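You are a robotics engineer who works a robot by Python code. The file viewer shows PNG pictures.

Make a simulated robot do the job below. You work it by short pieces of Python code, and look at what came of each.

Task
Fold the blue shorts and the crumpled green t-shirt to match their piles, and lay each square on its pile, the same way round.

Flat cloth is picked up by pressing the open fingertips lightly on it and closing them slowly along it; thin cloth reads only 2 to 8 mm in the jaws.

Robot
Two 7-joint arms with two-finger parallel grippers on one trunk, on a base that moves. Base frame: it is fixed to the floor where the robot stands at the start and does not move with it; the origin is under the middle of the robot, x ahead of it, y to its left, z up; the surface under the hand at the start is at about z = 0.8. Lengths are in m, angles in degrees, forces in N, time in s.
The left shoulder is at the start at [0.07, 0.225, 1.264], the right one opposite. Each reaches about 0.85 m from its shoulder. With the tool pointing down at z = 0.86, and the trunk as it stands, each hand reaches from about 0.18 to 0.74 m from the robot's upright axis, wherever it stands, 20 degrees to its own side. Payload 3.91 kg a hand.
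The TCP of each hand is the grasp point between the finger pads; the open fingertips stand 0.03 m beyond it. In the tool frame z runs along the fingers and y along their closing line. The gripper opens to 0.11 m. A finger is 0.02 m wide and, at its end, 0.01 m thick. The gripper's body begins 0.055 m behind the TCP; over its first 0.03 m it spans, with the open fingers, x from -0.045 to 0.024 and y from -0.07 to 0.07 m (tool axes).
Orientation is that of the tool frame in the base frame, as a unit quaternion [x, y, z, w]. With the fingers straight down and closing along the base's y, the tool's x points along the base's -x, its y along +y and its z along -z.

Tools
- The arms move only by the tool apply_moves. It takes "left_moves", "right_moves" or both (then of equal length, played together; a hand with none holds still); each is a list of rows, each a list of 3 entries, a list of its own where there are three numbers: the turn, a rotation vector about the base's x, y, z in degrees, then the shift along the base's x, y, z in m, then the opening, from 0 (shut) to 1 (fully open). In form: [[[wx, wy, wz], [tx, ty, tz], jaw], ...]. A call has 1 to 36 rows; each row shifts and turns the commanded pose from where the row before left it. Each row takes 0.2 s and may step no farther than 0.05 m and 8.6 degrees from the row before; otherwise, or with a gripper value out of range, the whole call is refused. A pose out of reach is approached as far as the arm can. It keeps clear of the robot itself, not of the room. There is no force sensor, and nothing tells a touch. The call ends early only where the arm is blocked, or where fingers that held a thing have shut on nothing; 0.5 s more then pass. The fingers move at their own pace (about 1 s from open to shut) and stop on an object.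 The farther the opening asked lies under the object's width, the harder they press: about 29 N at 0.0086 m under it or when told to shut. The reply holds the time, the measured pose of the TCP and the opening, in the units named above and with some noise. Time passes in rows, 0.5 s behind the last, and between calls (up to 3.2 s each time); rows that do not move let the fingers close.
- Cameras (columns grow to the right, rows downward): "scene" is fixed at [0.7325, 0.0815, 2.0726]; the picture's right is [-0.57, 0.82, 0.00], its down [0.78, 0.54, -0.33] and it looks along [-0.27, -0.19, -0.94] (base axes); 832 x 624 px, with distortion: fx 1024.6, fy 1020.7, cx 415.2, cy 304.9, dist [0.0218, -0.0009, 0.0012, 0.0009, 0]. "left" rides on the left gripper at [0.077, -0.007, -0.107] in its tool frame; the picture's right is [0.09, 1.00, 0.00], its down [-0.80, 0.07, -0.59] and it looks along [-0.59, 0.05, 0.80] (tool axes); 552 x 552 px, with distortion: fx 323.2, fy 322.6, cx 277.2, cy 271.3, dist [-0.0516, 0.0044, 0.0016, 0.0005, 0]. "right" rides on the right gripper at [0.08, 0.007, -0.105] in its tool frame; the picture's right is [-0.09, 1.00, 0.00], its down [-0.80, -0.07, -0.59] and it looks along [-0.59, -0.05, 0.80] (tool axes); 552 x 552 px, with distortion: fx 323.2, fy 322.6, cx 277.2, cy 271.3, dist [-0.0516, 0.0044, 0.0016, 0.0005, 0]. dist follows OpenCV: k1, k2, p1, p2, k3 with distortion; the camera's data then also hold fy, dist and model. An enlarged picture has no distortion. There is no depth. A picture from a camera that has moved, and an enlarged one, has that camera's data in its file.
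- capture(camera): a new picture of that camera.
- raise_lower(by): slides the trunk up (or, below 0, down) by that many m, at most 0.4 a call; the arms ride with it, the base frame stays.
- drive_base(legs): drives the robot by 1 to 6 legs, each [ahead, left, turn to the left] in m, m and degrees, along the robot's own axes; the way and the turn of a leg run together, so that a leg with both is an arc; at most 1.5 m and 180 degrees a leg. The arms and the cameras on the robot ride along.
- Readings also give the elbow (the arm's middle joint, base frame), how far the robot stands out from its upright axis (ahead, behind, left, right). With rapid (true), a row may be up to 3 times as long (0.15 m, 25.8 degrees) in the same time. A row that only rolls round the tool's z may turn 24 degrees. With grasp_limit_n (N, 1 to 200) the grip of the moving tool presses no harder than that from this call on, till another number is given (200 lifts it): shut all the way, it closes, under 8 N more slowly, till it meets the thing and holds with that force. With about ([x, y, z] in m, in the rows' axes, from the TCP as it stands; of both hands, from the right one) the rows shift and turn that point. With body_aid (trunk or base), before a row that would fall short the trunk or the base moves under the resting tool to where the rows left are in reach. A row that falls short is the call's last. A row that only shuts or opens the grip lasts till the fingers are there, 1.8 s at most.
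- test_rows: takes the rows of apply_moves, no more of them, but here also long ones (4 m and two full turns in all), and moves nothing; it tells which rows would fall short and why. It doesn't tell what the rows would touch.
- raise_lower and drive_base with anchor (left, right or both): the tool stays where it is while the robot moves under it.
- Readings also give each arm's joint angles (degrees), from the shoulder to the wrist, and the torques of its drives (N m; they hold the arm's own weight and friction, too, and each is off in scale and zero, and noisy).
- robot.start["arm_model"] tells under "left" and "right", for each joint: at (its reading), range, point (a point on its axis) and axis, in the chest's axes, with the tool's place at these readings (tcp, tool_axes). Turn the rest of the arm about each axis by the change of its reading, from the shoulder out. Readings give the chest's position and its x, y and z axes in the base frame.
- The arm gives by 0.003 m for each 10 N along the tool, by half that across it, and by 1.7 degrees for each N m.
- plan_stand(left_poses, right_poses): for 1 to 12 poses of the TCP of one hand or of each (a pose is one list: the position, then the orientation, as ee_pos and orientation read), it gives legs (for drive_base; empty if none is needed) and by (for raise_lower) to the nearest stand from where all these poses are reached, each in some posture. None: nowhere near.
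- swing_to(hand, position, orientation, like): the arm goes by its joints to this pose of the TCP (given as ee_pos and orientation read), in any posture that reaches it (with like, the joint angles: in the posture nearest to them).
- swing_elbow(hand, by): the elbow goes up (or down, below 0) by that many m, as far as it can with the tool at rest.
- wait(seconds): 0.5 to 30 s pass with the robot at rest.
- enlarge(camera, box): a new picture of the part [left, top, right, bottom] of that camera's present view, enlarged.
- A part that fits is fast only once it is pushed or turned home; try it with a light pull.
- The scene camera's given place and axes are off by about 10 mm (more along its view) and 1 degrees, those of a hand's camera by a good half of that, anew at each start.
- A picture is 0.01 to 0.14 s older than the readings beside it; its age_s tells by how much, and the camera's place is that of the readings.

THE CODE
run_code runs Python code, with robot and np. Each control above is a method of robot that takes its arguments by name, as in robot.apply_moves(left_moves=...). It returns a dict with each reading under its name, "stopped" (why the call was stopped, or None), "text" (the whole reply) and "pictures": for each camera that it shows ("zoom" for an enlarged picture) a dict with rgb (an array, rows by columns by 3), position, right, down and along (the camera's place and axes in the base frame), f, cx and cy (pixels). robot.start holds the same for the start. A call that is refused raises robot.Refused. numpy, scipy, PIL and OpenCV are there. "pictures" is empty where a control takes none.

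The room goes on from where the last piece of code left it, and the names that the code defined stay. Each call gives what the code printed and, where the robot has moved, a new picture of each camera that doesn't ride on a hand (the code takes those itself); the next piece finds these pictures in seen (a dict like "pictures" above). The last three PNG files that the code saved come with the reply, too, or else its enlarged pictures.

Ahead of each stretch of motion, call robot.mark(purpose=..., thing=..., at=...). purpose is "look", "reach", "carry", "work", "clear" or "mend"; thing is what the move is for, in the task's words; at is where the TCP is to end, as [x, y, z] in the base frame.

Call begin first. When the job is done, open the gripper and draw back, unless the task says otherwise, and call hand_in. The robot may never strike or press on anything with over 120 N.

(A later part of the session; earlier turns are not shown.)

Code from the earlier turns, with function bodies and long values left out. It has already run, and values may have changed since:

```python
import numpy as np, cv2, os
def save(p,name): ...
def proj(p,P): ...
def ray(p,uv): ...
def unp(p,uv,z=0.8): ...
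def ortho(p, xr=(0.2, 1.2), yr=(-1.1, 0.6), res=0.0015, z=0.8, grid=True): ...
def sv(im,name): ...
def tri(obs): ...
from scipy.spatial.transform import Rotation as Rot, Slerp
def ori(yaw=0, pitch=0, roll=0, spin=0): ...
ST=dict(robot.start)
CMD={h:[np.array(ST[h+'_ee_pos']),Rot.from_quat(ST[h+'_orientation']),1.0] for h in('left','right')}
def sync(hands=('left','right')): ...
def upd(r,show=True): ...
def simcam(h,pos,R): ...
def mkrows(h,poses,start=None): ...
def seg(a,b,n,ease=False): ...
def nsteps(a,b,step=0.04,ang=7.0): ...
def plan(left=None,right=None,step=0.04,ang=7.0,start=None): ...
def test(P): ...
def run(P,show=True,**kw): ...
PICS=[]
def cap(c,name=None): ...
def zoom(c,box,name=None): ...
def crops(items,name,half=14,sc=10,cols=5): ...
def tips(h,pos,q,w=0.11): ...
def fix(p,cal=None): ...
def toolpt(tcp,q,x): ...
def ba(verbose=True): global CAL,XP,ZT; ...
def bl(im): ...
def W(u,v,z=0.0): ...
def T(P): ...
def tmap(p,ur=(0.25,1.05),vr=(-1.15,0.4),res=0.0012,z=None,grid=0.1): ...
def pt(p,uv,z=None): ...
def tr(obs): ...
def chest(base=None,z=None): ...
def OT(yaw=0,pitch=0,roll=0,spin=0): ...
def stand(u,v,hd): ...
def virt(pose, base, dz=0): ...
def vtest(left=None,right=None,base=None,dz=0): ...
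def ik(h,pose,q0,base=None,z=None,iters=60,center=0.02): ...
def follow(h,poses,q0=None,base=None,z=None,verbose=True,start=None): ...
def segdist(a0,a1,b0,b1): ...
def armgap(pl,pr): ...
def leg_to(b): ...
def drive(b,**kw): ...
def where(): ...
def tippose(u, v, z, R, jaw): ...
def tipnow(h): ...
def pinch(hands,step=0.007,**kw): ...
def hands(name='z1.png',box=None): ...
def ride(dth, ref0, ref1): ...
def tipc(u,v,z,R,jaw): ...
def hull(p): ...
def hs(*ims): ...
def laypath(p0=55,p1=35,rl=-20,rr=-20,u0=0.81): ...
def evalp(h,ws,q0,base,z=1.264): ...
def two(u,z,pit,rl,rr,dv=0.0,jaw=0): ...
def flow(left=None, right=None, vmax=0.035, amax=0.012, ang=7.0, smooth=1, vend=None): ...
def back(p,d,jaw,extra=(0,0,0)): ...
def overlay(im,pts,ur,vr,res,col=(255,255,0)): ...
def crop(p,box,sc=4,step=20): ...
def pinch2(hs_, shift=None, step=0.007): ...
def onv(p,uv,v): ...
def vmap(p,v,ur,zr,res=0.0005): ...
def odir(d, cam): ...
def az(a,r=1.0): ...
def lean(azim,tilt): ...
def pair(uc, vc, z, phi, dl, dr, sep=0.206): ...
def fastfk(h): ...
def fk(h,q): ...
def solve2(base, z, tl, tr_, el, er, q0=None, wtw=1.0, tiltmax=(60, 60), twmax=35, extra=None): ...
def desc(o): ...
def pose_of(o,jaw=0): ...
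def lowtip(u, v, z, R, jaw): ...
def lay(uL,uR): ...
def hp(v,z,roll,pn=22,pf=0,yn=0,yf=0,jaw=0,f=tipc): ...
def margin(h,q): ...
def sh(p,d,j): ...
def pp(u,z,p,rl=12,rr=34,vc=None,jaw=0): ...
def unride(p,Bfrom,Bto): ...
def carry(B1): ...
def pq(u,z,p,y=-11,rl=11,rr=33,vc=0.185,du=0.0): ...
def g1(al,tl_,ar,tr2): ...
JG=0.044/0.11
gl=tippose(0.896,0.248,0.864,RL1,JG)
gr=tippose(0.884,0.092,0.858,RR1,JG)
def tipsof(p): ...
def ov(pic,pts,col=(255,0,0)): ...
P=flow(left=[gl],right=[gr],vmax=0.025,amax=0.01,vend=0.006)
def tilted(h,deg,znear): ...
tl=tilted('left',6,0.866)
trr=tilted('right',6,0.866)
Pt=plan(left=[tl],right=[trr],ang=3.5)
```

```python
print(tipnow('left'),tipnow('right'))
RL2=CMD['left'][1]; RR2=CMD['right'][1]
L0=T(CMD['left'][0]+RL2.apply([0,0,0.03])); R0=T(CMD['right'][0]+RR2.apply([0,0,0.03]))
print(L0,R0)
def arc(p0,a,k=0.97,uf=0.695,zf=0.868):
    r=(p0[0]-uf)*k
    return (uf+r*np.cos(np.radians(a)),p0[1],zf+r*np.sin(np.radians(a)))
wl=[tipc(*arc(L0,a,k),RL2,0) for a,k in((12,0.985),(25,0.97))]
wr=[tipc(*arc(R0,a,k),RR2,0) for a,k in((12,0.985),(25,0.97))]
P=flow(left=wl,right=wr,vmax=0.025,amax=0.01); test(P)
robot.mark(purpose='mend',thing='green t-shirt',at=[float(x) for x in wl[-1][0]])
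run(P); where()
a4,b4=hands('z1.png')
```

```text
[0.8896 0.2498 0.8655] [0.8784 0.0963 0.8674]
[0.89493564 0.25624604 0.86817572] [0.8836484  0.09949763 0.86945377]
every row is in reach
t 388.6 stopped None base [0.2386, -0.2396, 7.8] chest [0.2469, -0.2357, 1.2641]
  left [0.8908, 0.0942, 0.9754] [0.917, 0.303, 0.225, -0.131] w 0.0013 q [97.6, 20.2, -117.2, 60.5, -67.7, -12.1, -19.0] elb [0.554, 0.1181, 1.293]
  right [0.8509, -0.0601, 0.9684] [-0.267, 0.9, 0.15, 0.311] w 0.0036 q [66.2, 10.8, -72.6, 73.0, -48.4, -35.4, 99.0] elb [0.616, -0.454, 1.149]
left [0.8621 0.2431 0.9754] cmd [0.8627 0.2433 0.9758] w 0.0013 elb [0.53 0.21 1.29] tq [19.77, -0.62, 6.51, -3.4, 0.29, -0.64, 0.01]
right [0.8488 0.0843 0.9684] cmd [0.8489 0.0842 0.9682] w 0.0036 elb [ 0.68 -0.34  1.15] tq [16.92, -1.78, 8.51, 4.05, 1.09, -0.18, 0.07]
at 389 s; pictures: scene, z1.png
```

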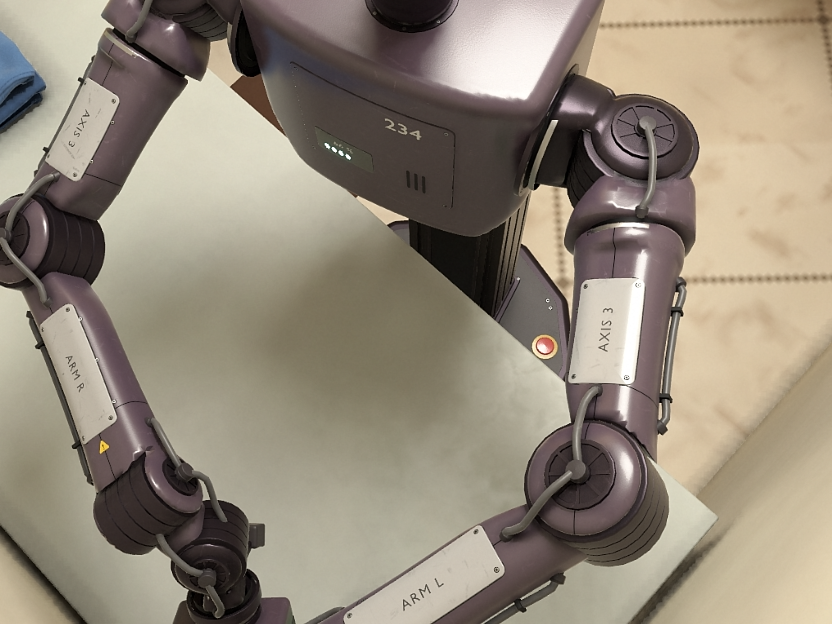

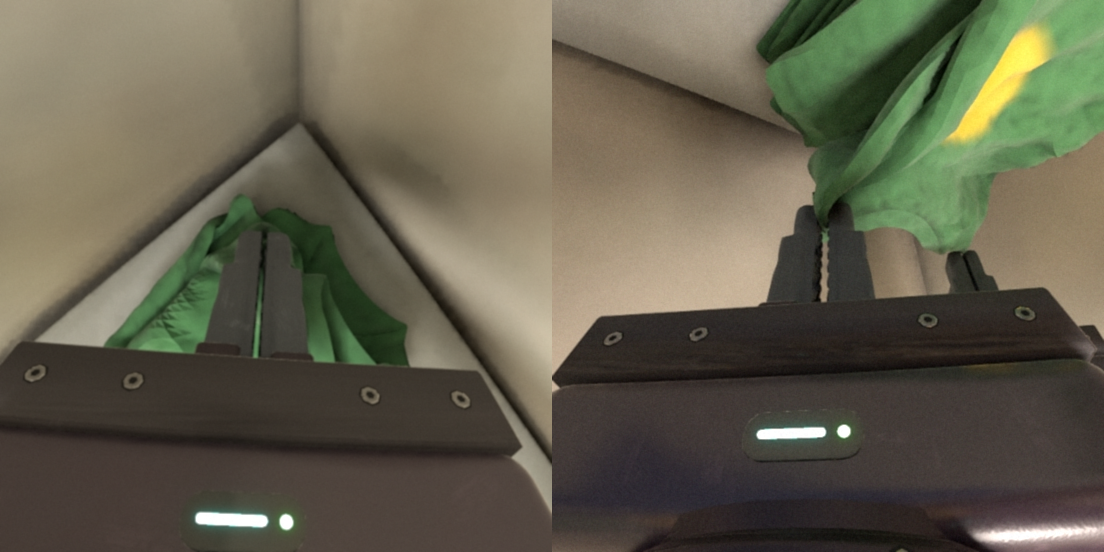

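```python
Bn=ST['robot x, y, heading']; print(Bn)
RLm=OT(-11,22,16,-90); RRm=OT(-8,24,32,90)
def mid(Ra,Rb,s): return Slerp([0,1],Rot.concatenate([Ra,Rb]))(s)
print('turn',np.degrees((RLm*RL2.inv()).magnitude()),np.degrees((RRm*RR2.inv()).magnitude()))
wl=[tipc(*arc(L0,a,k),mid(RL2,RLm,s),0) for a,k,s in((42,0.95,0.3),(58,0.94,0.6))]
wr=[tipc(*arc(R0,a,k),mid(RR2,RRm,s),0) for a,k,s in((42,0.96,0.3),(58,0.97,0.6))]
ol=follow('left',wl); orr=follow('right',wr)
for B4 in [stand(0.075,-0.2,17.5),stand(0.06,-0.21,20)]:
    print('B4')
    el=unride(wl[-1],B4,Bn); er=unride(wr[-1],B4,Bn)
    print(T(el[0]+el[1].apply([0,0,0.03])).round(3),T(er[0]+er[1].apply([0,0,0.03])).round(3))
    dl=[tipc(0.535,0.255,0.93,RLm,0),tipc(0.515,0.255,0.812,RLm,0)]
    dr=[tipc(0.54,0.10,0.93,RRm,0),tipc(0.525,0.10,0.812,RRm,0)]
    follow('left',[el]+dl,q0=ol[-1][0],base=B4,z=1.265); follow('right',[er]+dr,q0=orr[-1][0],base=B4,z=1.265)
```

```text
[0.2386, -0.2396, 7.8]
turn 42.32200284438634 46.94783961700591
   left [0.83 0.25 1.02] err 0.000 0.0 worst 0.000 [ 102.   31. -111.   74.  -72.  -13.   -7.] elb [0.49 0.26 1.31] j5 [0.76 0.16 1.26]
   left [0.78 0.25 1.05] err 0.000 0.0 worst 0.000 [ 106.   43. -107.   88.  -75.  -13.    5.] elb [0.44 0.29 1.32] j5 [0.7  0.19 1.3 ]
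   right [0.82 0.08 1.01] err 0.000 0.0 worst 0.000 [ 71.  11. -73.  80. -57. -37.  97.] elb [ 0.69 -0.34  1.17] j5 [ 0.76 -0.06  1.21]
   right [0.78 0.08 1.05] err 0.000 0.0 worst 0.000 [ 76.  10. -74.  86. -66. -38.  95.] elb [ 0.7  -0.33  1.2 ] j5 [ 0.72 -0.05  1.25]
B4
[0.594 0.252 1.027] [0.591 0.095 1.023]
   left [0.58 0.24 1.05] err 0.000 0.0 worst 0.000 [ 105.   42. -107.   87.  -74.  -13.    4.] elb [0.24 0.28 1.32] j5 [0.5  0.18 1.3 ]
   left [0.52 0.25 0.96] err 0.000 0.0 worst 0.000 [  94.   58. -108.  101.  -58.  -22.   14.] elb [0.17 0.32 1.27] j5 [0.43 0.22 1.2 ]
   left [0.5  0.25 0.84] err 0.000 0.0 worst 0.000 [  80.   55. -114.   95.  -39.  -27.    7.] elb [0.18 0.32 1.23] j5 [0.4  0.23 1.08]
   right [0.58 0.08 1.05] err 0.000 0.0 worst 0.000 [ 76.  10. -74.  85. -66. -38.  95.] elb [ 0.5  -0.34  1.2 ] j5 [ 0.52 -0.06  1.25]
   right [0.53 0.09 0.95] err 0.000 0.0 worst 0.000 [ 71.   8. -88.  88. -53. -43.  78.] elb [ 0.49 -0.33  1.17] j5 [ 0.47 -0.05  1.16]
   right [0.51 0.09 0.84] err 0.000 0.0 worst 0.000 [  64.    6. -102.   79.  -30.  -42.   67.] elb [ 0.47 -0.32  1.13] j5 [ 0.45 -0.05  1.03]
B4
[0.559 0.264 1.027] [0.563 0.108 1.023]
   left [0.55 0.26 1.05] err 0.000 0.0 worst 0.000 [ 105.   42. -107.   87.  -74.  -13.    4.] elb [0.2  0.28 1.32] j5 [0.47 0.19 1.3 ]
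   left [0.52 0.25 0.96] err 0.000 0.0 worst 0.000 [  93.   52. -108.   94.  -57.  -19.   12.] elb [0.16 0.3  1.27] j5 [0.42 0.22 1.2 ]
   left [0.5  0.25 0.84] err 0.000 0.0 worst 0.000 [  80.   50. -113.   88.  -39.  -24.    5.] elb [0.17 0.3  1.22] j5 [0.4  0.23 1.08]
   right [0.55 0.09 1.05] err 0.000 0.0 worst 0.000 [ 76.  10. -74.  85. -66. -38.  95.] elb [ 0.49 -0.33  1.2 ] j5 [ 0.5  -0.05  1.25]
   right [0.53 0.09 0.95] err 0.000 0.0 worst 0.000 [ 72.  10. -88.  86. -52. -42.  78.] elb [ 0.48 -0.33  1.17] j5 [ 0.47 -0.05  1.16]
   right [0.51 0.09 0.84] err 0.000 0.0 worst 0.000 [  64.    7. -100.   77.  -30.  -41.   67.] elb [ 0.46 -0.32  1.13] j5 [ 0.45 -0.05  1.04]
at 389 s; pictures: none, as the robot has not moved
```

```python
wl=[tipc(*arc(L0,38,0.95),mid(RL2,RLm,0.3),0)]
wr=[tipc(*arc(R0,39,0.97),mid(RR2,RRm,0.3),0)]
print(arc(L0,38,0.95),arc(R0,39,0.97))
ol=follow('left',wl); orr=follow('right',wr)
for B4 in [stand(-0.005,-0.197,17.5),stand(0.0,-0.21,19),stand(0.005,-0.22,20)]:
    print('B4')
    el=unride(wl[-1],B4,Bn); er=unride(wr[-1],B4,Bn)
    print(T(el[0]+el[1].apply([0,0,0.03])).round(3),T(er[0]+er[1].apply([0,0,0.03])).round(3))
    dl=[tipc(0.52,0.255,0.91,mid(RL2,RLm,0.7),0),tipc(0.515,0.255,0.812,RLm,0)]
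    dr=[tipc(0.528,0.10,0.91,mid(RR2,RRm,0.7),0),tipc(0.525,0.10,0.812,RRm,0)]
    follow('left',[el]+dl,q0=ol[-1][0],base=B4,z=1.265); follow('right',[er]+dr,q0=orr[-1][0],base=B4,z=1.265)
print(hull(dl[-1]).max(0))
```

```text
(np.float64(0.8446738661932107), np.float64(0.25624604114487765), np.float64(0.9849380403204452)) (np.float64(0.8372091230188486), np.float64(0.09949763119682062), np.float64(0.9831586771953282))
   left [0.84 0.25 1.01] err 0.000 0.0 worst 0.000 [ 101.   29. -112.   71.  -71.  -13.   -8.] elb [0.5  0.25 1.31] j5 [0.76 0.16 1.25]
   right [0.83 0.08 1.01] err 0.000 0.0 worst 0.000 [ 71.  11. -73.  78. -56. -36.  95.] elb [ 0.69 -0.34  1.17] j5 [ 0.76 -0.06  1.2 ]
B4
[0.564 0.255 0.985] [0.557 0.098 0.983]
   left [0.56 0.24 1.01] err 0.000 0.0 worst 0.000 [ 100.   28. -112.   69.  -70.  -12.  -10.] elb [0.21 0.24 1.31] j5 [0.48 0.16 1.25]
   left [0.51 0.25 0.94] err 0.000 0.0 worst 0.000 [  92.   41. -110.   82.  -59.  -19.    3.] elb [0.17 0.29 1.27] j5 [0.43 0.2  1.18]
   left [0.5  0.25 0.84] err 0.000 0.0 worst 0.000 [  79.   42. -110.   77.  -42.  -21.    6.] elb [0.16 0.29 1.21] j5 [0.4  0.22 1.08]
   right [0.54 0.08 1.01] err 0.000 0.0 worst 0.000 [ 71.  11. -74.  77. -55. -36.  95.] elb [ 0.41 -0.34  1.17] j5 [ 0.48 -0.06  1.2 ]
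   right [0.52 0.09 0.93] err 0.000 0.0 worst 0.000 [ 69.  10. -86.  78. -44. -36.  78.] elb [ 0.41 -0.34  1.16] j5 [ 0.45 -0.06  1.13]
   right [0.51 0.09 0.84] err 0.000 0.0 worst 0.000 [ 65.   6. -99.  67. -29. -31.  61.] elb [ 0.39 -0.32  1.14] j5 [ 0.44 -0.06  1.04]
B4
[0.557 0.257 0.985] [0.554 0.1   0.983]
   left [0.55 0.25 1.01] err 0.000 0.0 worst 0.000 [ 100.   28. -112.   69.  -70.  -12.  -10.] elb [0.21 0.23 1.31] j5 [0.48 0.16 1.25]
   left [0.51 0.25 0.94] err 0.000 0.0 worst 0.000 [  92.   40. -110.   81.  -58.  -18.    1.] elb [0.16 0.27 1.27] j5 [0.42 0.2  1.18]
   left [0.5  0.25 0.84] err 0.000 0.0 worst 0.000 [  79.   41. -109.   75.  -41.  -19.    4.] elb [0.15 0.27 1.21] j5 [0.4  0.22 1.08]
   right [0.54 0.08 1.01] err 0.000 0.0 worst 0.000 [ 71.  11. -74.  77. -55. -36.  95.] elb [ 0.42 -0.34  1.17] j5 [ 0.48 -0.06  1.2 ]
   right [0.52 0.09 0.93] err 0.000 0.0 worst 0.000 [ 69.  10. -86.  77. -45. -37.  79.] elb [ 0.41 -0.34  1.16] j5 [ 0.45 -0.06  1.13]
   right [0.51 0.09 0.84] err 0.000 0.0 worst 0.000 [ 65.   5. -99.  66. -29. -32.  62.] elb [ 0.4  -0.32  1.14] j5 [ 0.44 -0.06  1.04]
B4
[0.554 0.256 0.985] [0.553 0.1   0.983]
   left [0.55 0.25 1.01] err 0.000 0.0 worst 0.000 [ 100.   28. -112.   69.  -70.  -12.  -10.] elb [0.2  0.23 1.31] j5 [0.48 0.16 1.25]
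   left [0.51 0.25 0.94] err 0.000 0.0 worst 0.000 [  92.   40. -110.   80.  -58.  -17.   -0.] elb [0.16 0.27 1.27] j5 [0.42 0.2  1.18]
   left [0.5  0.25 0.84] err 0.000 0.0 worst 0.000 [  79.   41. -109.   74.  -41.  -18.    3.] elb [0.15 0.27 1.21] j5 [0.4  0.22 1.08]
   right [0.54 0.08 1.01] err 0.000 0.0 worst 0.000 [ 71.  11. -74.  77. -55. -36.  95.] elb [ 0.43 -0.34  1.17] j5 [ 0.49 -0.07  1.2 ]
   right [0.52 0.09 0.93] err 0.000 0.0 worst 0.000 [ 69.   9. -86.  77. -45. -38.  80.] elb [ 0.42 -0.34  1.16] j5 [ 0.45 -0.06  1.13]
   right [0.51 0.09 0.84] err 0.000 0.0 worst 0.000 [ 65.   5. -99.  66. -29. -33.  63.] elb [ 0.41 -0.32  1.14] j5 [ 0.44 -0.06  1.04]
[0.54616362 0.33398684 0.99115938]
at 389 s; pictures: none, as the robot has not moved
```

```python
RLm=OT(-11,22,20,-90)
cl=tuple(CMD['left']); cr=tuple(CMD['right'])
for B4 in [stand(-0.04,-0.215,19),stand(-0.03,-0.225,20)]:
    print('B4',leg_to(B4))
    el=unride(cl,B4,Bn); er=unride(cr,B4,Bn)
    print(T(el[0]+el[1].apply([0,0,0.03])).round(3),T(er[0]+er[1].apply([0,0,0.03])).round(3))
    dl=[tipc(0.518,0.255,0.88,mid(RL2,RLm,0.6),0),tipc(0.515,0.255,0.812,RLm,0)]
    dr=[tipc(0.526,0.10,0.88,mid(RR2,RRm,0.6),0),tipc(0.525,0.10,0.812,RRm,0)]
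    follow('left',[el]+dl,base=B4,z=1.265); follow('right',[er]+dr,base=B4,z=1.265)
print(hull(dl[-1]).max(0))
```

```text
B4 [-0.30570073857226426, 0.08074422066810061, 1.4882562730152307]
[0.543 0.252 0.95 ] [0.537 0.096 0.945]
   left [0.54 0.24 0.98] err 0.000 0.0 worst 0.000 [  96.   18. -117.   56.  -67.  -11.  -21.] elb [0.2  0.19 1.29] j5 [0.47 0.14 1.21]
   left [0.51 0.25 0.91] err 0.000 0.0 worst 0.000 [  88.   30. -112.   67.  -55.  -18.   -4.] elb [0.16 0.24 1.25] j5 [0.42 0.18 1.15]
   left [0.5  0.25 0.84] err 0.000 0.0 worst 0.000 [  78.   33. -108.   64.  -42.  -20.    4.] elb [0.15 0.24 1.2 ] j5 [0.4  0.2  1.07]
   right [0.53 0.08 0.97] err 0.000 0.0 worst 0.000 [ 66.  10. -73.  71. -48. -34.  98.] elb [ 0.37 -0.35  1.15] j5 [ 0.46 -0.08  1.16]
   right [0.51 0.09 0.9 ] err 0.000 0.0 worst 0.000 [ 68.   7. -87.  66. -38. -31.  76.] elb [ 0.37 -0.33  1.15] j5 [ 0.44 -0.06  1.1 ]
   right [0.51 0.09 0.84] err 0.000 0.0 worst 0.000 [ 66.   3. -99.  57. -29. -26.  59.] elb [ 0.36 -0.31  1.14] j5 [ 0.43 -0.06  1.04]
B4 [-0.2987457766438998, 0.07072773074023132, 2.4882562730152307]
[0.545 0.253 0.95 ] [0.542 0.096 0.945]
   left [0.54 0.24 0.98] err 0.000 0.0 worst 0.000 [  96.   18. -117.   56.  -67.  -11.  -21.] elb [0.21 0.18 1.29] j5 [0.48 0.13 1.21]
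   left [0.51 0.25 0.91] err 0.000 0.0 worst 0.000 [  88.   31. -112.   68.  -55.  -18.   -5.] elb [0.16 0.23 1.25] j5 [0.42 0.18 1.15]
   left [0.5  0.25 0.84] err 0.000 0.0 worst 0.000 [  78.   33. -109.   65.  -42.  -20.    3.] elb [0.15 0.24 1.2 ] j5 [0.4  0.2  1.07]
   right [0.53 0.08 0.97] err 0.000 0.0 worst 0.000 [ 66.  10. -73.  71. -48. -34.  98.] elb [ 0.38 -0.35  1.15] j5 [ 0.47 -0.08  1.16]
   right [0.51 0.09 0.9 ] err 0.000 0.0 worst 0.000 [ 67.   7. -87.  67. -38. -32.  77.] elb [ 0.38 -0.33  1.15] j5 [ 0.44 -0.06  1.1 ]
   right [0.51 0.09 0.84] err 0.000 0.0 worst 0.000 [ 66.   2. -99.  58. -29. -27.  61.] elb [ 0.37 -0.31  1.14] j5 [ 0.43 -0.05  1.04]
[0.54507652 0.32430662 0.99423762]
at 389 s; pictures: none, as the robot has not moved
```

```python
B4=stand(-0.035,-0.22,19.5)
robot.mark(purpose='mend',thing='green t-shirt',at=[float(x) for x in W(0.50,0.25,0.84)])
drive(B4)
for h in('left','right'): CMD[h][2]=0.0
where(); print(tipnow('left'),tipnow('right'))
a5,b5=hands('z1.png')
```

```text
t 391.3 stopped None base [-0.0594, -0.2043, 9.3] chest [-0.0577, -0.2028, 1.2641]
  left [0.5755, 0.1468, 0.9756] [0.911, 0.317, 0.226, -0.136] w 0.0013 q [97.6, 20.3, -117.2, 60.7, -67.7, -12.5, -18.8] elb [0.238, 0.16, 1.293]
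  right [0.5409, -0.0088, 0.9681] [-0.281, 0.895, 0.155, 0.309] w 0.0036 q [66.1, 10.8, -72.6, 72.9, -48.3, -35.4, 99.0] elb [0.318, -0.409, 1.149]
stand [-0.024 -0.211  0.   ] 19.0 out [0.72, 0.26, 0.39, 0.34]
left [0.5425 0.2418 0.9756] cmd [0.5425 0.2418 0.9756] w 0.0013 elb [0.21 0.2  1.29] tq [19.61, -0.46, 5.94, -3.31, 0.2, -0.47, -0.04]
right [0.5346 0.0826 0.9681] cmd [0.5346 0.0826 0.9681] w 0.0036 elb [ 0.38 -0.35  1.15] tq [17.15, -1.73, 8.38, 3.85, 1.07, -0.05, 0.08]
[0.5447 0.2494 0.9453] [0.541  0.0937 0.9395]
at 391 s; pictures: scene, z1.png
```

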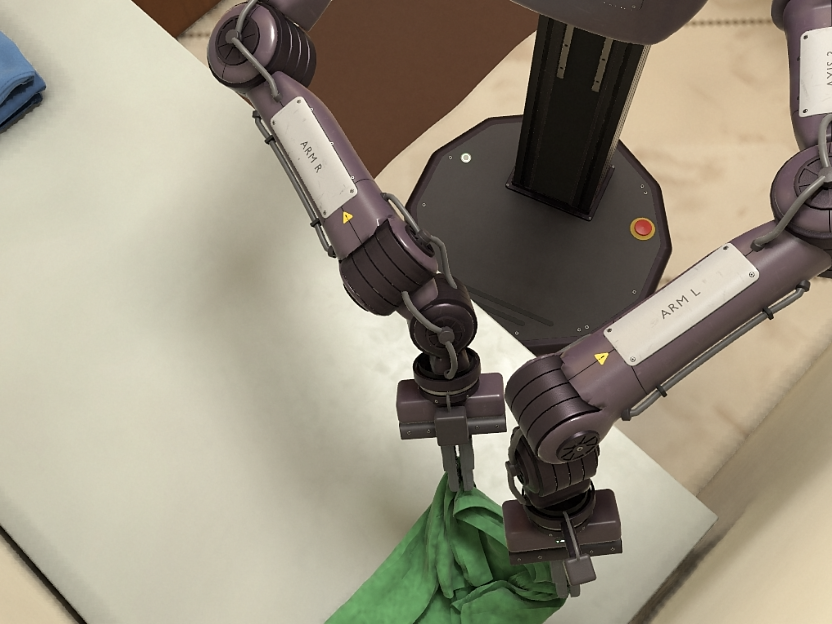

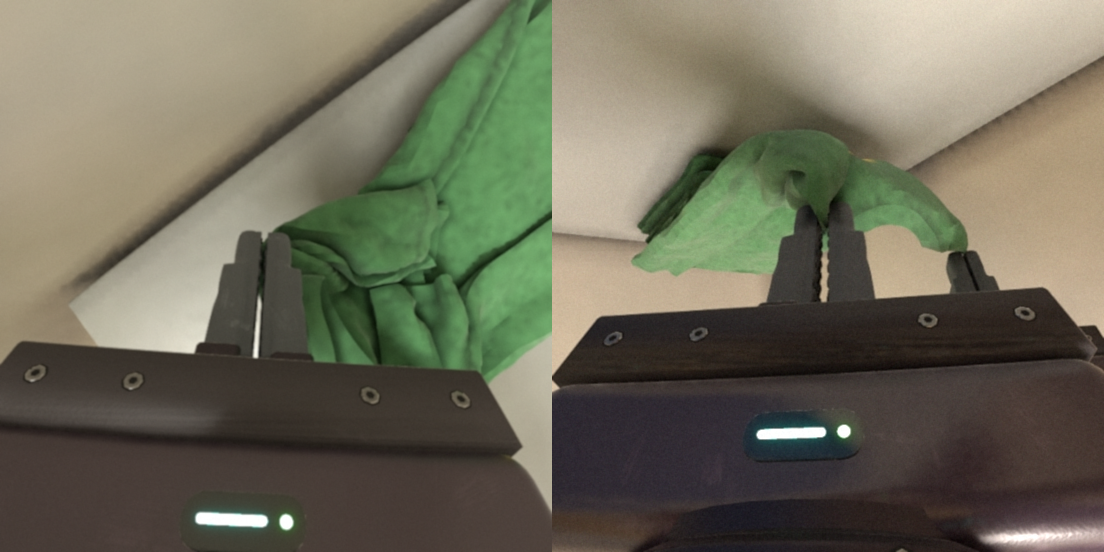

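```python
RL3=CMD['left'][1]; RR3=CMD['right'][1]
dl=[tipc(0.518,0.258,0.885,mid(RL3,RLm,0.6),0),tipc(0.512,0.26,0.812,RLm,0)]
dr=[tipc(0.524,0.10,0.885,mid(RR3,RRm,0.6),0),tipc(0.522,0.10,0.814,RRm,0)]
P=flow(left=dl,right=dr,vmax=0.03,amax=0.012,vend=0.007); test(P)
print(max(hull(p)[:,1].max() for p in P['left']), min(hull(p)[:,2].min() for p in P['right']))
run(P); where()
a6,b6=hands('z1.png')
```

```text
every row is in reach
0.32930661861317523 0.8397619982215362
t 393.6 stopped None base [-0.0594, -0.2043, 9.3] chest [-0.0582, -0.2021, 1.2644]
  left [0.5345, 0.1637, 0.838] [0.778, 0.576, 0.245, 0.059] w 0.0013 q [79.1, 36.7, -110.0, 70.5, -42.0, -21.6, 5.5] elb [0.186, 0.23, 1.21]
  right [0.5165, -0.0007, 0.8381] [-0.6, 0.726, -0.001, 0.336] w 0.0034 q [67.0, 4.8, -99.2, 63.0, -29.3, -28.9, 61.4] elb [0.314, -0.377, 1.144]
left [0.4992 0.2515 0.838 ] cmd [0.4997 0.2519 0.8381] w 0.0013 elb [0.14 0.26 1.21] tq [17.81, 1.56, 7.88, -0.82, 0.69, -0.51, -0.02]
right [0.5092 0.0864 0.8381] cmd [0.5095 0.0857 0.8372] w 0.0034 elb [ 0.37 -0.32  1.14] tq [15.49, -1.12, 7.02, 2.13, 0.75, -0.41, 0.06]
at 394 s; pictures: scene, z1.png
```

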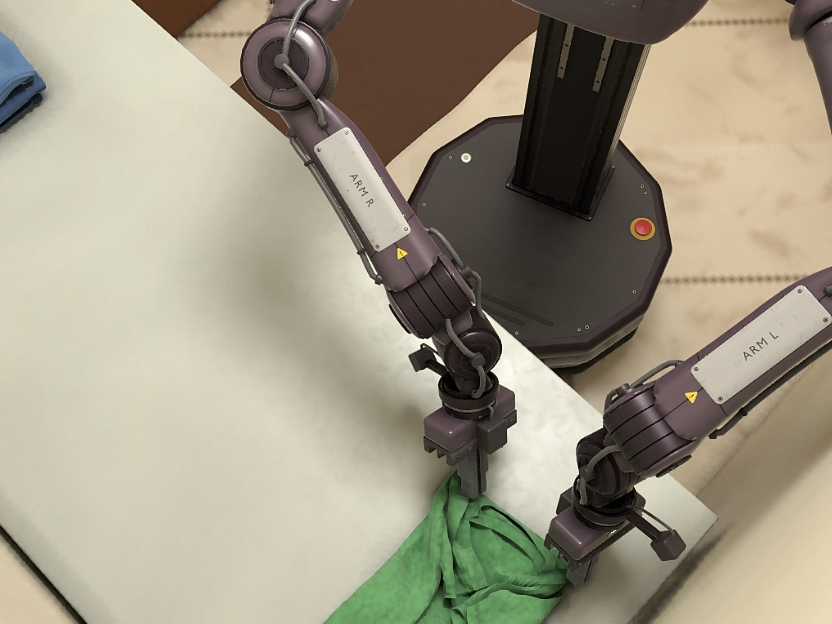

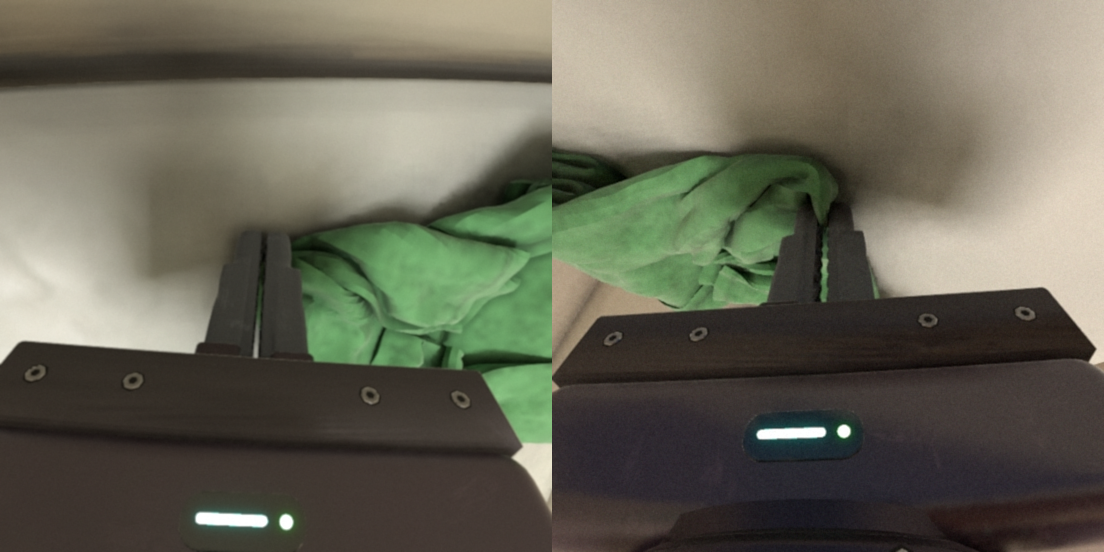

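```python
zs=zoom('scene',(370,450,602,624)); save(zs,'z1.png')
sv(tmap(zs,(0.44,0.74),(0.02,0.34),0.0005,z=0.82,grid=0.05),'z2.png')
sv(np.hstack([zoom('left',(250,130,552,432))['rgb'],zoom('right',(0,80,330,410))['rgb']]),'z3.png')
```

```text
at 394 s; pictures: z1.png, z2.png, z3.png
```

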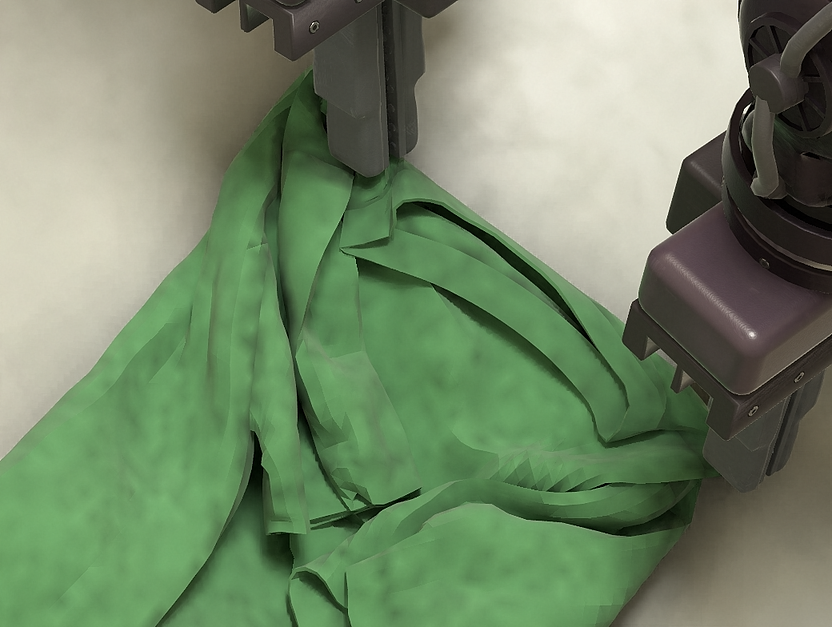

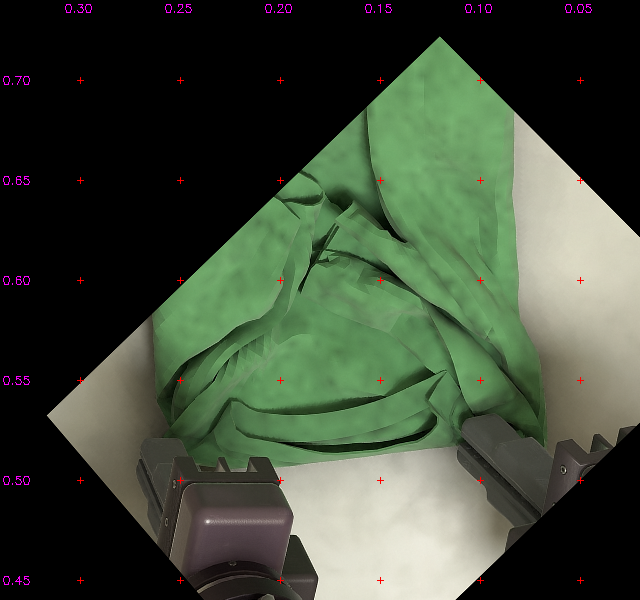

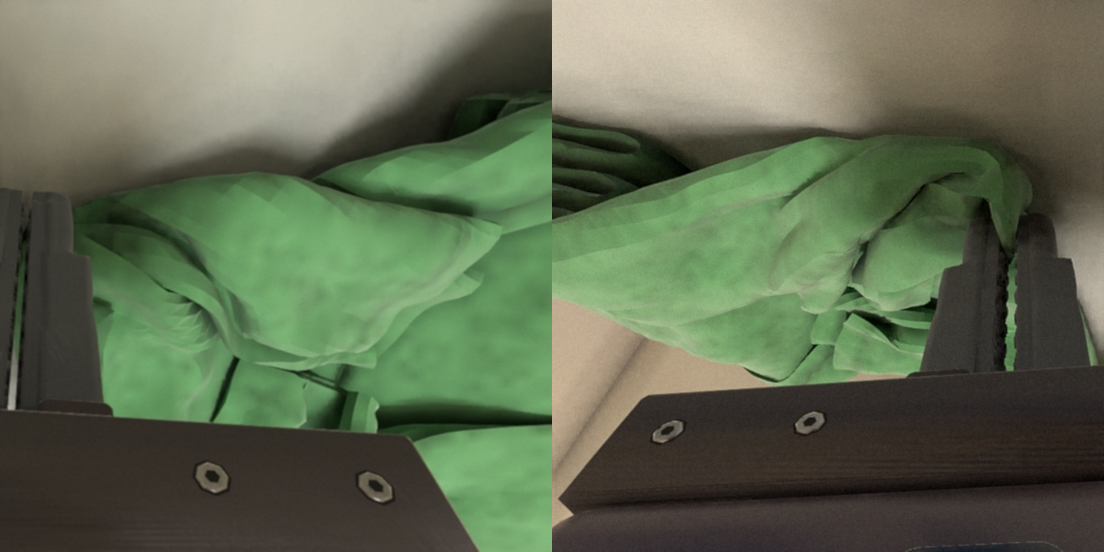

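```python
J=0.03/0.11
cl=tuple(CMD['left']); cr=tuple(CMD['right'])
o=plan(left=[(cl[0],cl[1],J)],right=[(cr[0],cr[1],J)])
ul=tipc(0.56,0.225,0.955,OT(-11,25,14,-90),J); ur=tipc(0.55,0.03,0.95,OT(-8,25,25,90),J)
CMD0={h:list(CMD[h]) for h in CMD}
for h in CMD: CMD[h][2]=J
P=flow(left=[back((cl[0],cl[1],J),0.035,J),ul],right=[back((cr[0],cr[1],J),0.035,J),ur],vmax=0.035)
for h in CMD: CMD[h][2]=0.0
follow('left',[back((cl[0],cl[1],J),0.035,J),ul]); follow('right',[ur])
test(P)
```

```text
left [0.49 0.24 0.87] err 0.000 0.0 worst 0.000 [  82.   40. -108.   77.  -47.  -24.    8.] elb [0.13 0.27 1.22] j5 [0.38 0.2  1.11]
   left [0.55 0.22 0.98] err 0.000 0.0 worst 0.000 [  91.   35. -100.   71.  -58.  -14.    8.] elb [0.16 0.26 1.26] j5 [0.43 0.2  1.22]
   right [0.54 0.02 0.97] err 0.000 0.0 worst 0.000 [ 78.  17. -86.  80. -58. -32.  73.] elb [ 0.4  -0.37  1.21] j5 [ 0.46 -0.09  1.19]
every row is in reach
at 394 s; pictures: scene
```

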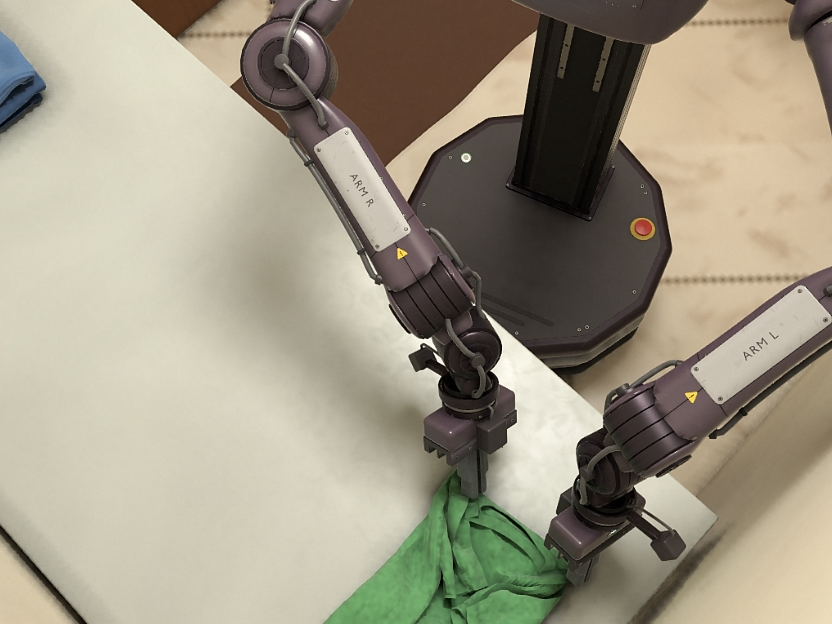

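```python
robot.mark(purpose='mend',thing='green t-shirt',at=[float(x) for x in W(0.59,0.22,0.99)])
run({'left':[(cl[0],cl[1],J)],'right':[(cr[0],cr[1],J)]},False)
ul=tipc(0.60,0.225,0.965,OT(-11,25,14,-90),J); ur=tipc(0.58,0.035,0.965,OT(-8,25,22,90),J)
P=flow(left=[sh(cl,(0.002,-0.006,0.04),J),ul],right=[sh(cr,(0,-0.008,0.04),J),ur],vmax=0.035)
run(P); where()
a7,b7=hands('z1.png')
zs=zoom('scene',(370,450,602,624)); save(zs,'z2.png')
sv(tmap(a7,(0.46,0.96),(0.0,0.36),0.0006,z=0.86,grid=0.05),'z3.png')
```

```text
t 397.1 stopped None base [-0.0594, -0.2043, 9.3] chest [-0.0574, -0.2025, 1.264]
  left [0.6151, 0.1183, 0.9918] [0.783, 0.572, 0.218, 0.111] w 0.0302 q [91.9, 28.3, -101.3, 60.3, -57.5, -8.8, 4.9] elb [0.22, 0.195, 1.269]
  right [0.5633, -0.0706, 0.99] [-0.6, 0.748, -0.059, 0.277] w 0.0304 q [81.8, 12.3, -86.0, 72.0, -61.9, -28.9, 71.9] elb [0.339, -0.413, 1.223]
left [0.5863 0.2204 0.9918] cmd [0.5865 0.2202 0.9914] w 0.0302 elb [0.18 0.23 1.27] tq [19.12, 0.13, 7.88, -0.46, 0.93, -0.31, 0.02]
right [0.5671 0.0254 0.99  ] cmd [0.5668 0.0255 0.9902] w 0.0304 elb [ 0.4  -0.35  1.22] tq [17.76, -0.51, 8.31, 1.24, 0.86, -0.5, 0.1]
at 397 s; pictures: scene, z1.png, z2.png, z3.png
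```

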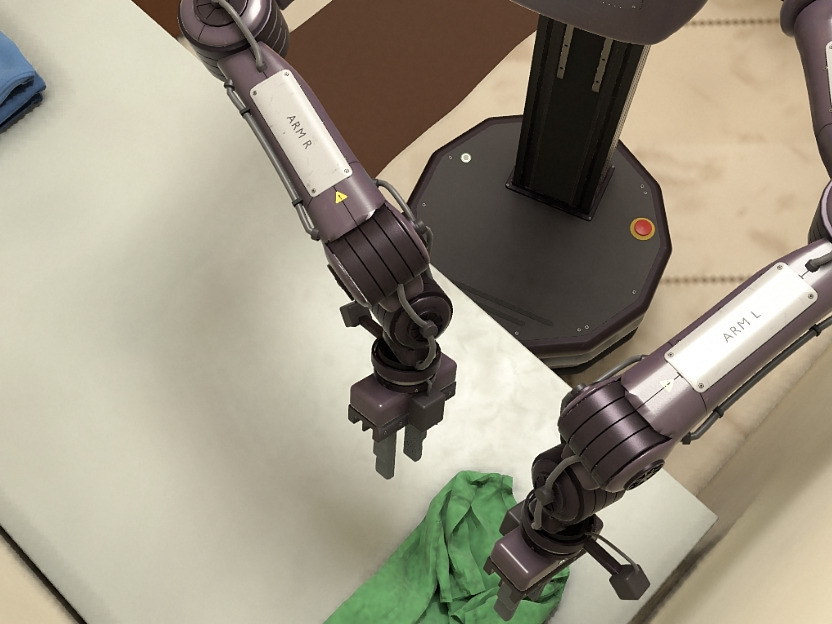

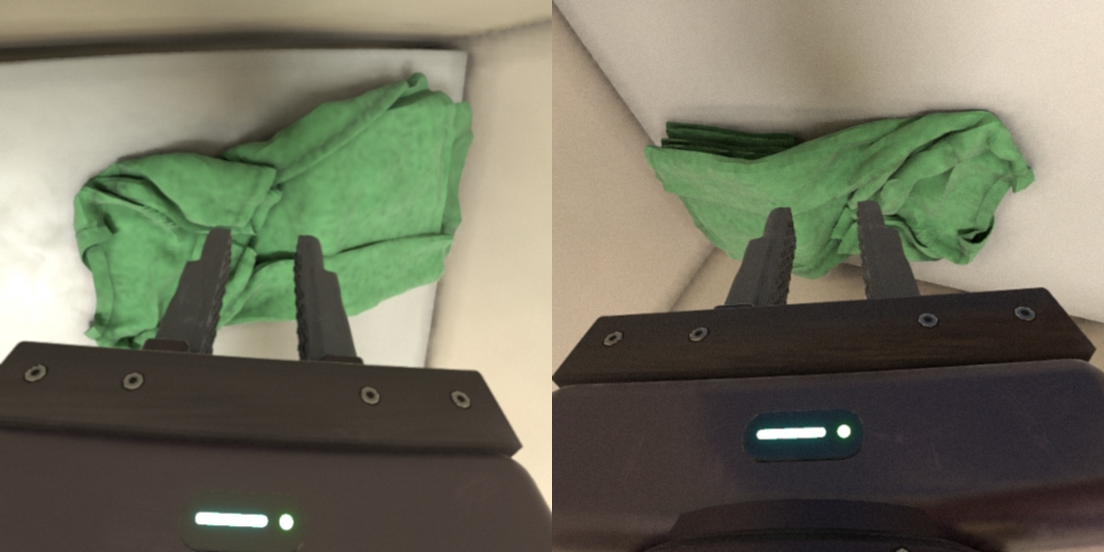

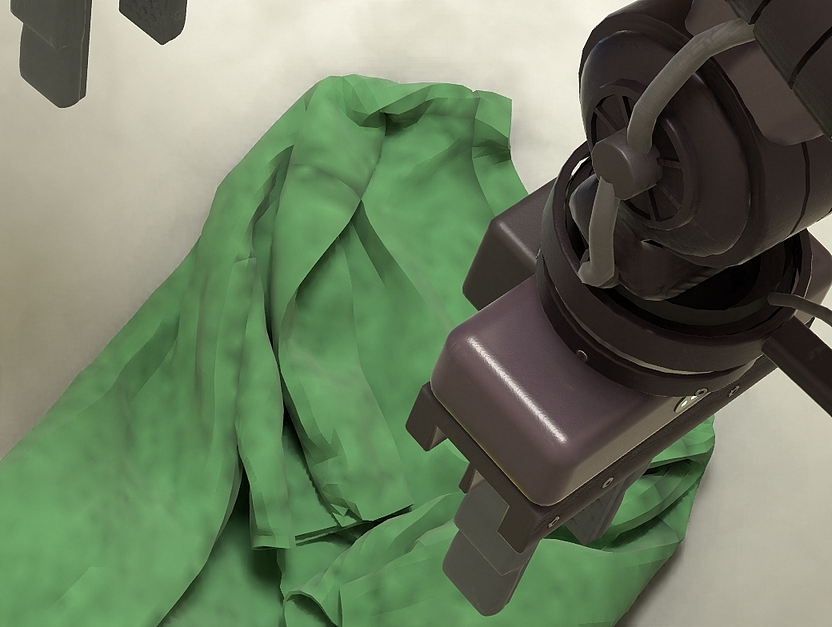

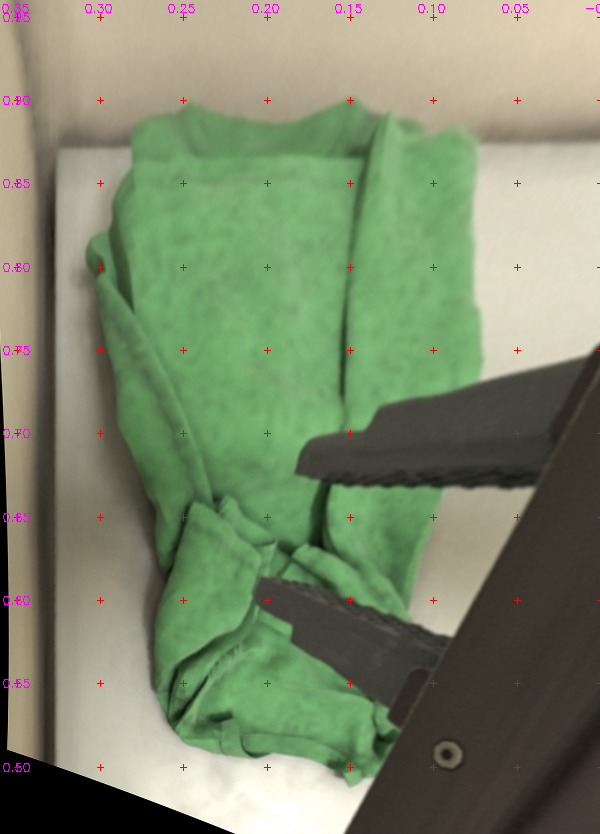

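```python
z7a=zoom('left',(250,50,490,290)); z7b=zoom('left',(60,110,310,360))
z7c=zoom('right',(80,80,300,300)); z7d=zoom('right',(270,80,490,300))
def up(im,k=1.5): return cv2.resize(im,None,fx=k,fy=k,interpolation=cv2.INTER_CUBIC)
def enh(im):
    g=im.astype(np.float32); bl=cv2.GaussianBlur(g,(0,0),12)
    return np.clip(g+(g-bl)*1.2,0,255).astype(np.uint8)
sv(np.hstack([enh(z7b['rgb']),enh(z7a['rgb'])]),'z1.png'); sv(np.hstack([enh(z7c['rgb']),enh(z7d['rgb'])]),'z2.png')
```

```text
at 397 s; pictures: z1.png, z2.png
```

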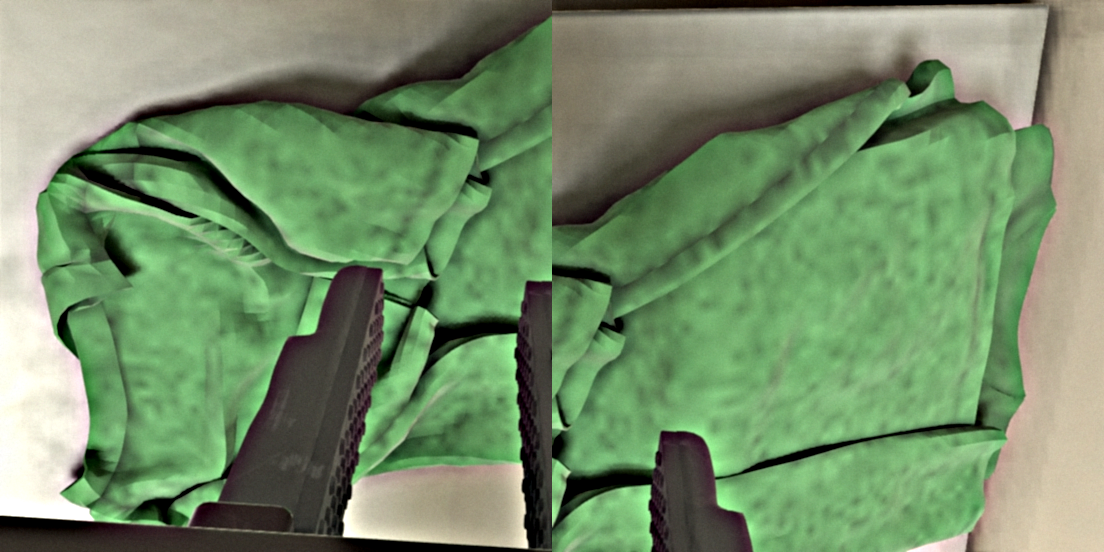

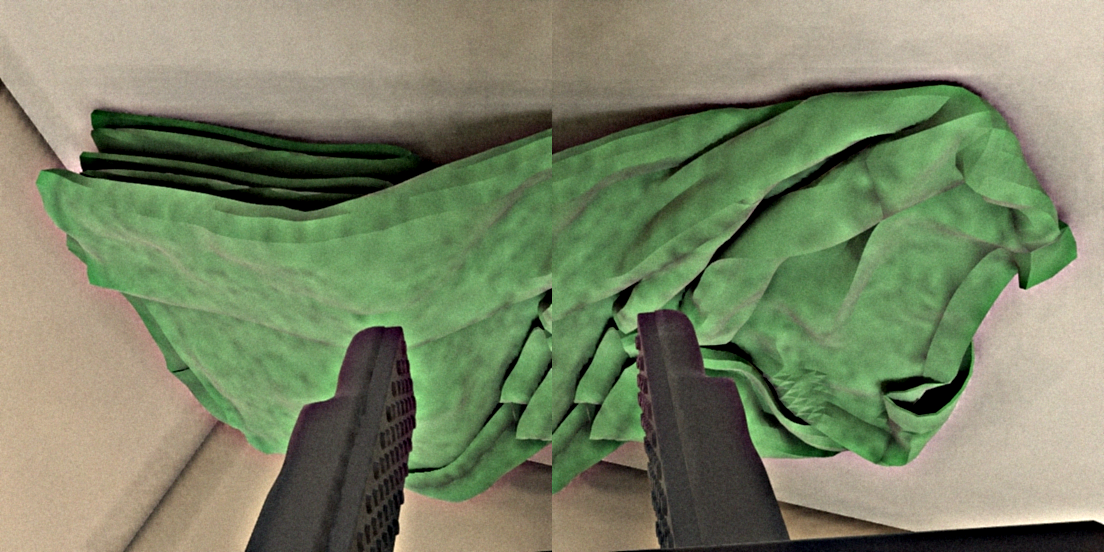

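```python
idx=[i for i,p in enumerate(PICS) if p.get('cam')=='scene']
print(len(PICS),len(idx),idx)
ims=[]
for i in idx[-48:]:
    im=cv2.resize(PICS[i]['rgb'],(208,156)).copy(); cv2.putText(im,str(i),(4,16),0,0.6,(255,0,0),2); ims.append(im)
while len(ims)%6: ims.append(np.zeros_like(ims[0]))
sv(np.vstack([np.hstack(ims[k:k+6]) for k in range(0,len(ims),6)]),'z1.png')
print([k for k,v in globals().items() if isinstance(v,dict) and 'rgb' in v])
```

```text
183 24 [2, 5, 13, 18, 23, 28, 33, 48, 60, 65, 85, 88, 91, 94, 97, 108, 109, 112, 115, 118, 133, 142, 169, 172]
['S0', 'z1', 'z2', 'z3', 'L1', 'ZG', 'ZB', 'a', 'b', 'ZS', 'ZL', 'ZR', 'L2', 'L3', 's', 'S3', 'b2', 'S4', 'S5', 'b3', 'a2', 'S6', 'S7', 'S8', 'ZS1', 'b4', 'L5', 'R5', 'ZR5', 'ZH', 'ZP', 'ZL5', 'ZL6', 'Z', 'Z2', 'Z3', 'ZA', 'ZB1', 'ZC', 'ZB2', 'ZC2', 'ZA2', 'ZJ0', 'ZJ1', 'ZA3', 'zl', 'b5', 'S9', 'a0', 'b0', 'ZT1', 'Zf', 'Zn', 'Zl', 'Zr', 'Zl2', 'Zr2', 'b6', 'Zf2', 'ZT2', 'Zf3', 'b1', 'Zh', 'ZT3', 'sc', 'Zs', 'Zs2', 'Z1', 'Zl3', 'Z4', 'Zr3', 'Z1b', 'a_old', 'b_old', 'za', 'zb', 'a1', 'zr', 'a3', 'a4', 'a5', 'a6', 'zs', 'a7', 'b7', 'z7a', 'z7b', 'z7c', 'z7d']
at 397 s; pictures: z1.png
```

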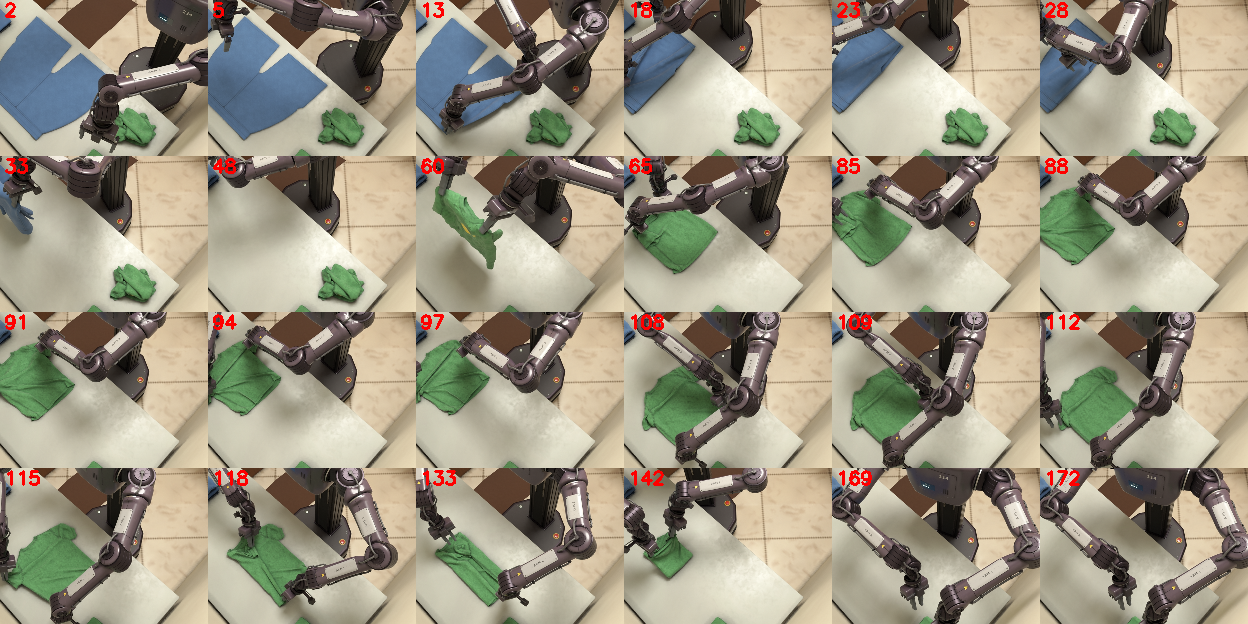

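```python
m1=tmap(PICS[115],(0.35,0.97),(-0.68,-0.06),0.001,grid=0.05); m2=tmap(PICS[133],(0.35,0.97),(-0.68,-0.06),0.001,grid=0.05)
sv(np.hstack([m1,m2]),'z1.png')
for n in ['ZG','ZP','ZH','L5','ZL5']:
    p=globals()[n]; print(n,T(p['position']).round(2))
```

```text
ZG [0.56 0.07 1.2 ]
ZP [ 0.49 -0.3   1.05]
ZH [ 0.49 -0.3   1.05]
L5 [0.52 0.14 1.11]
ZL5 [0.52 0.14 1.11]
at 397 s; pictures: z1.png
```

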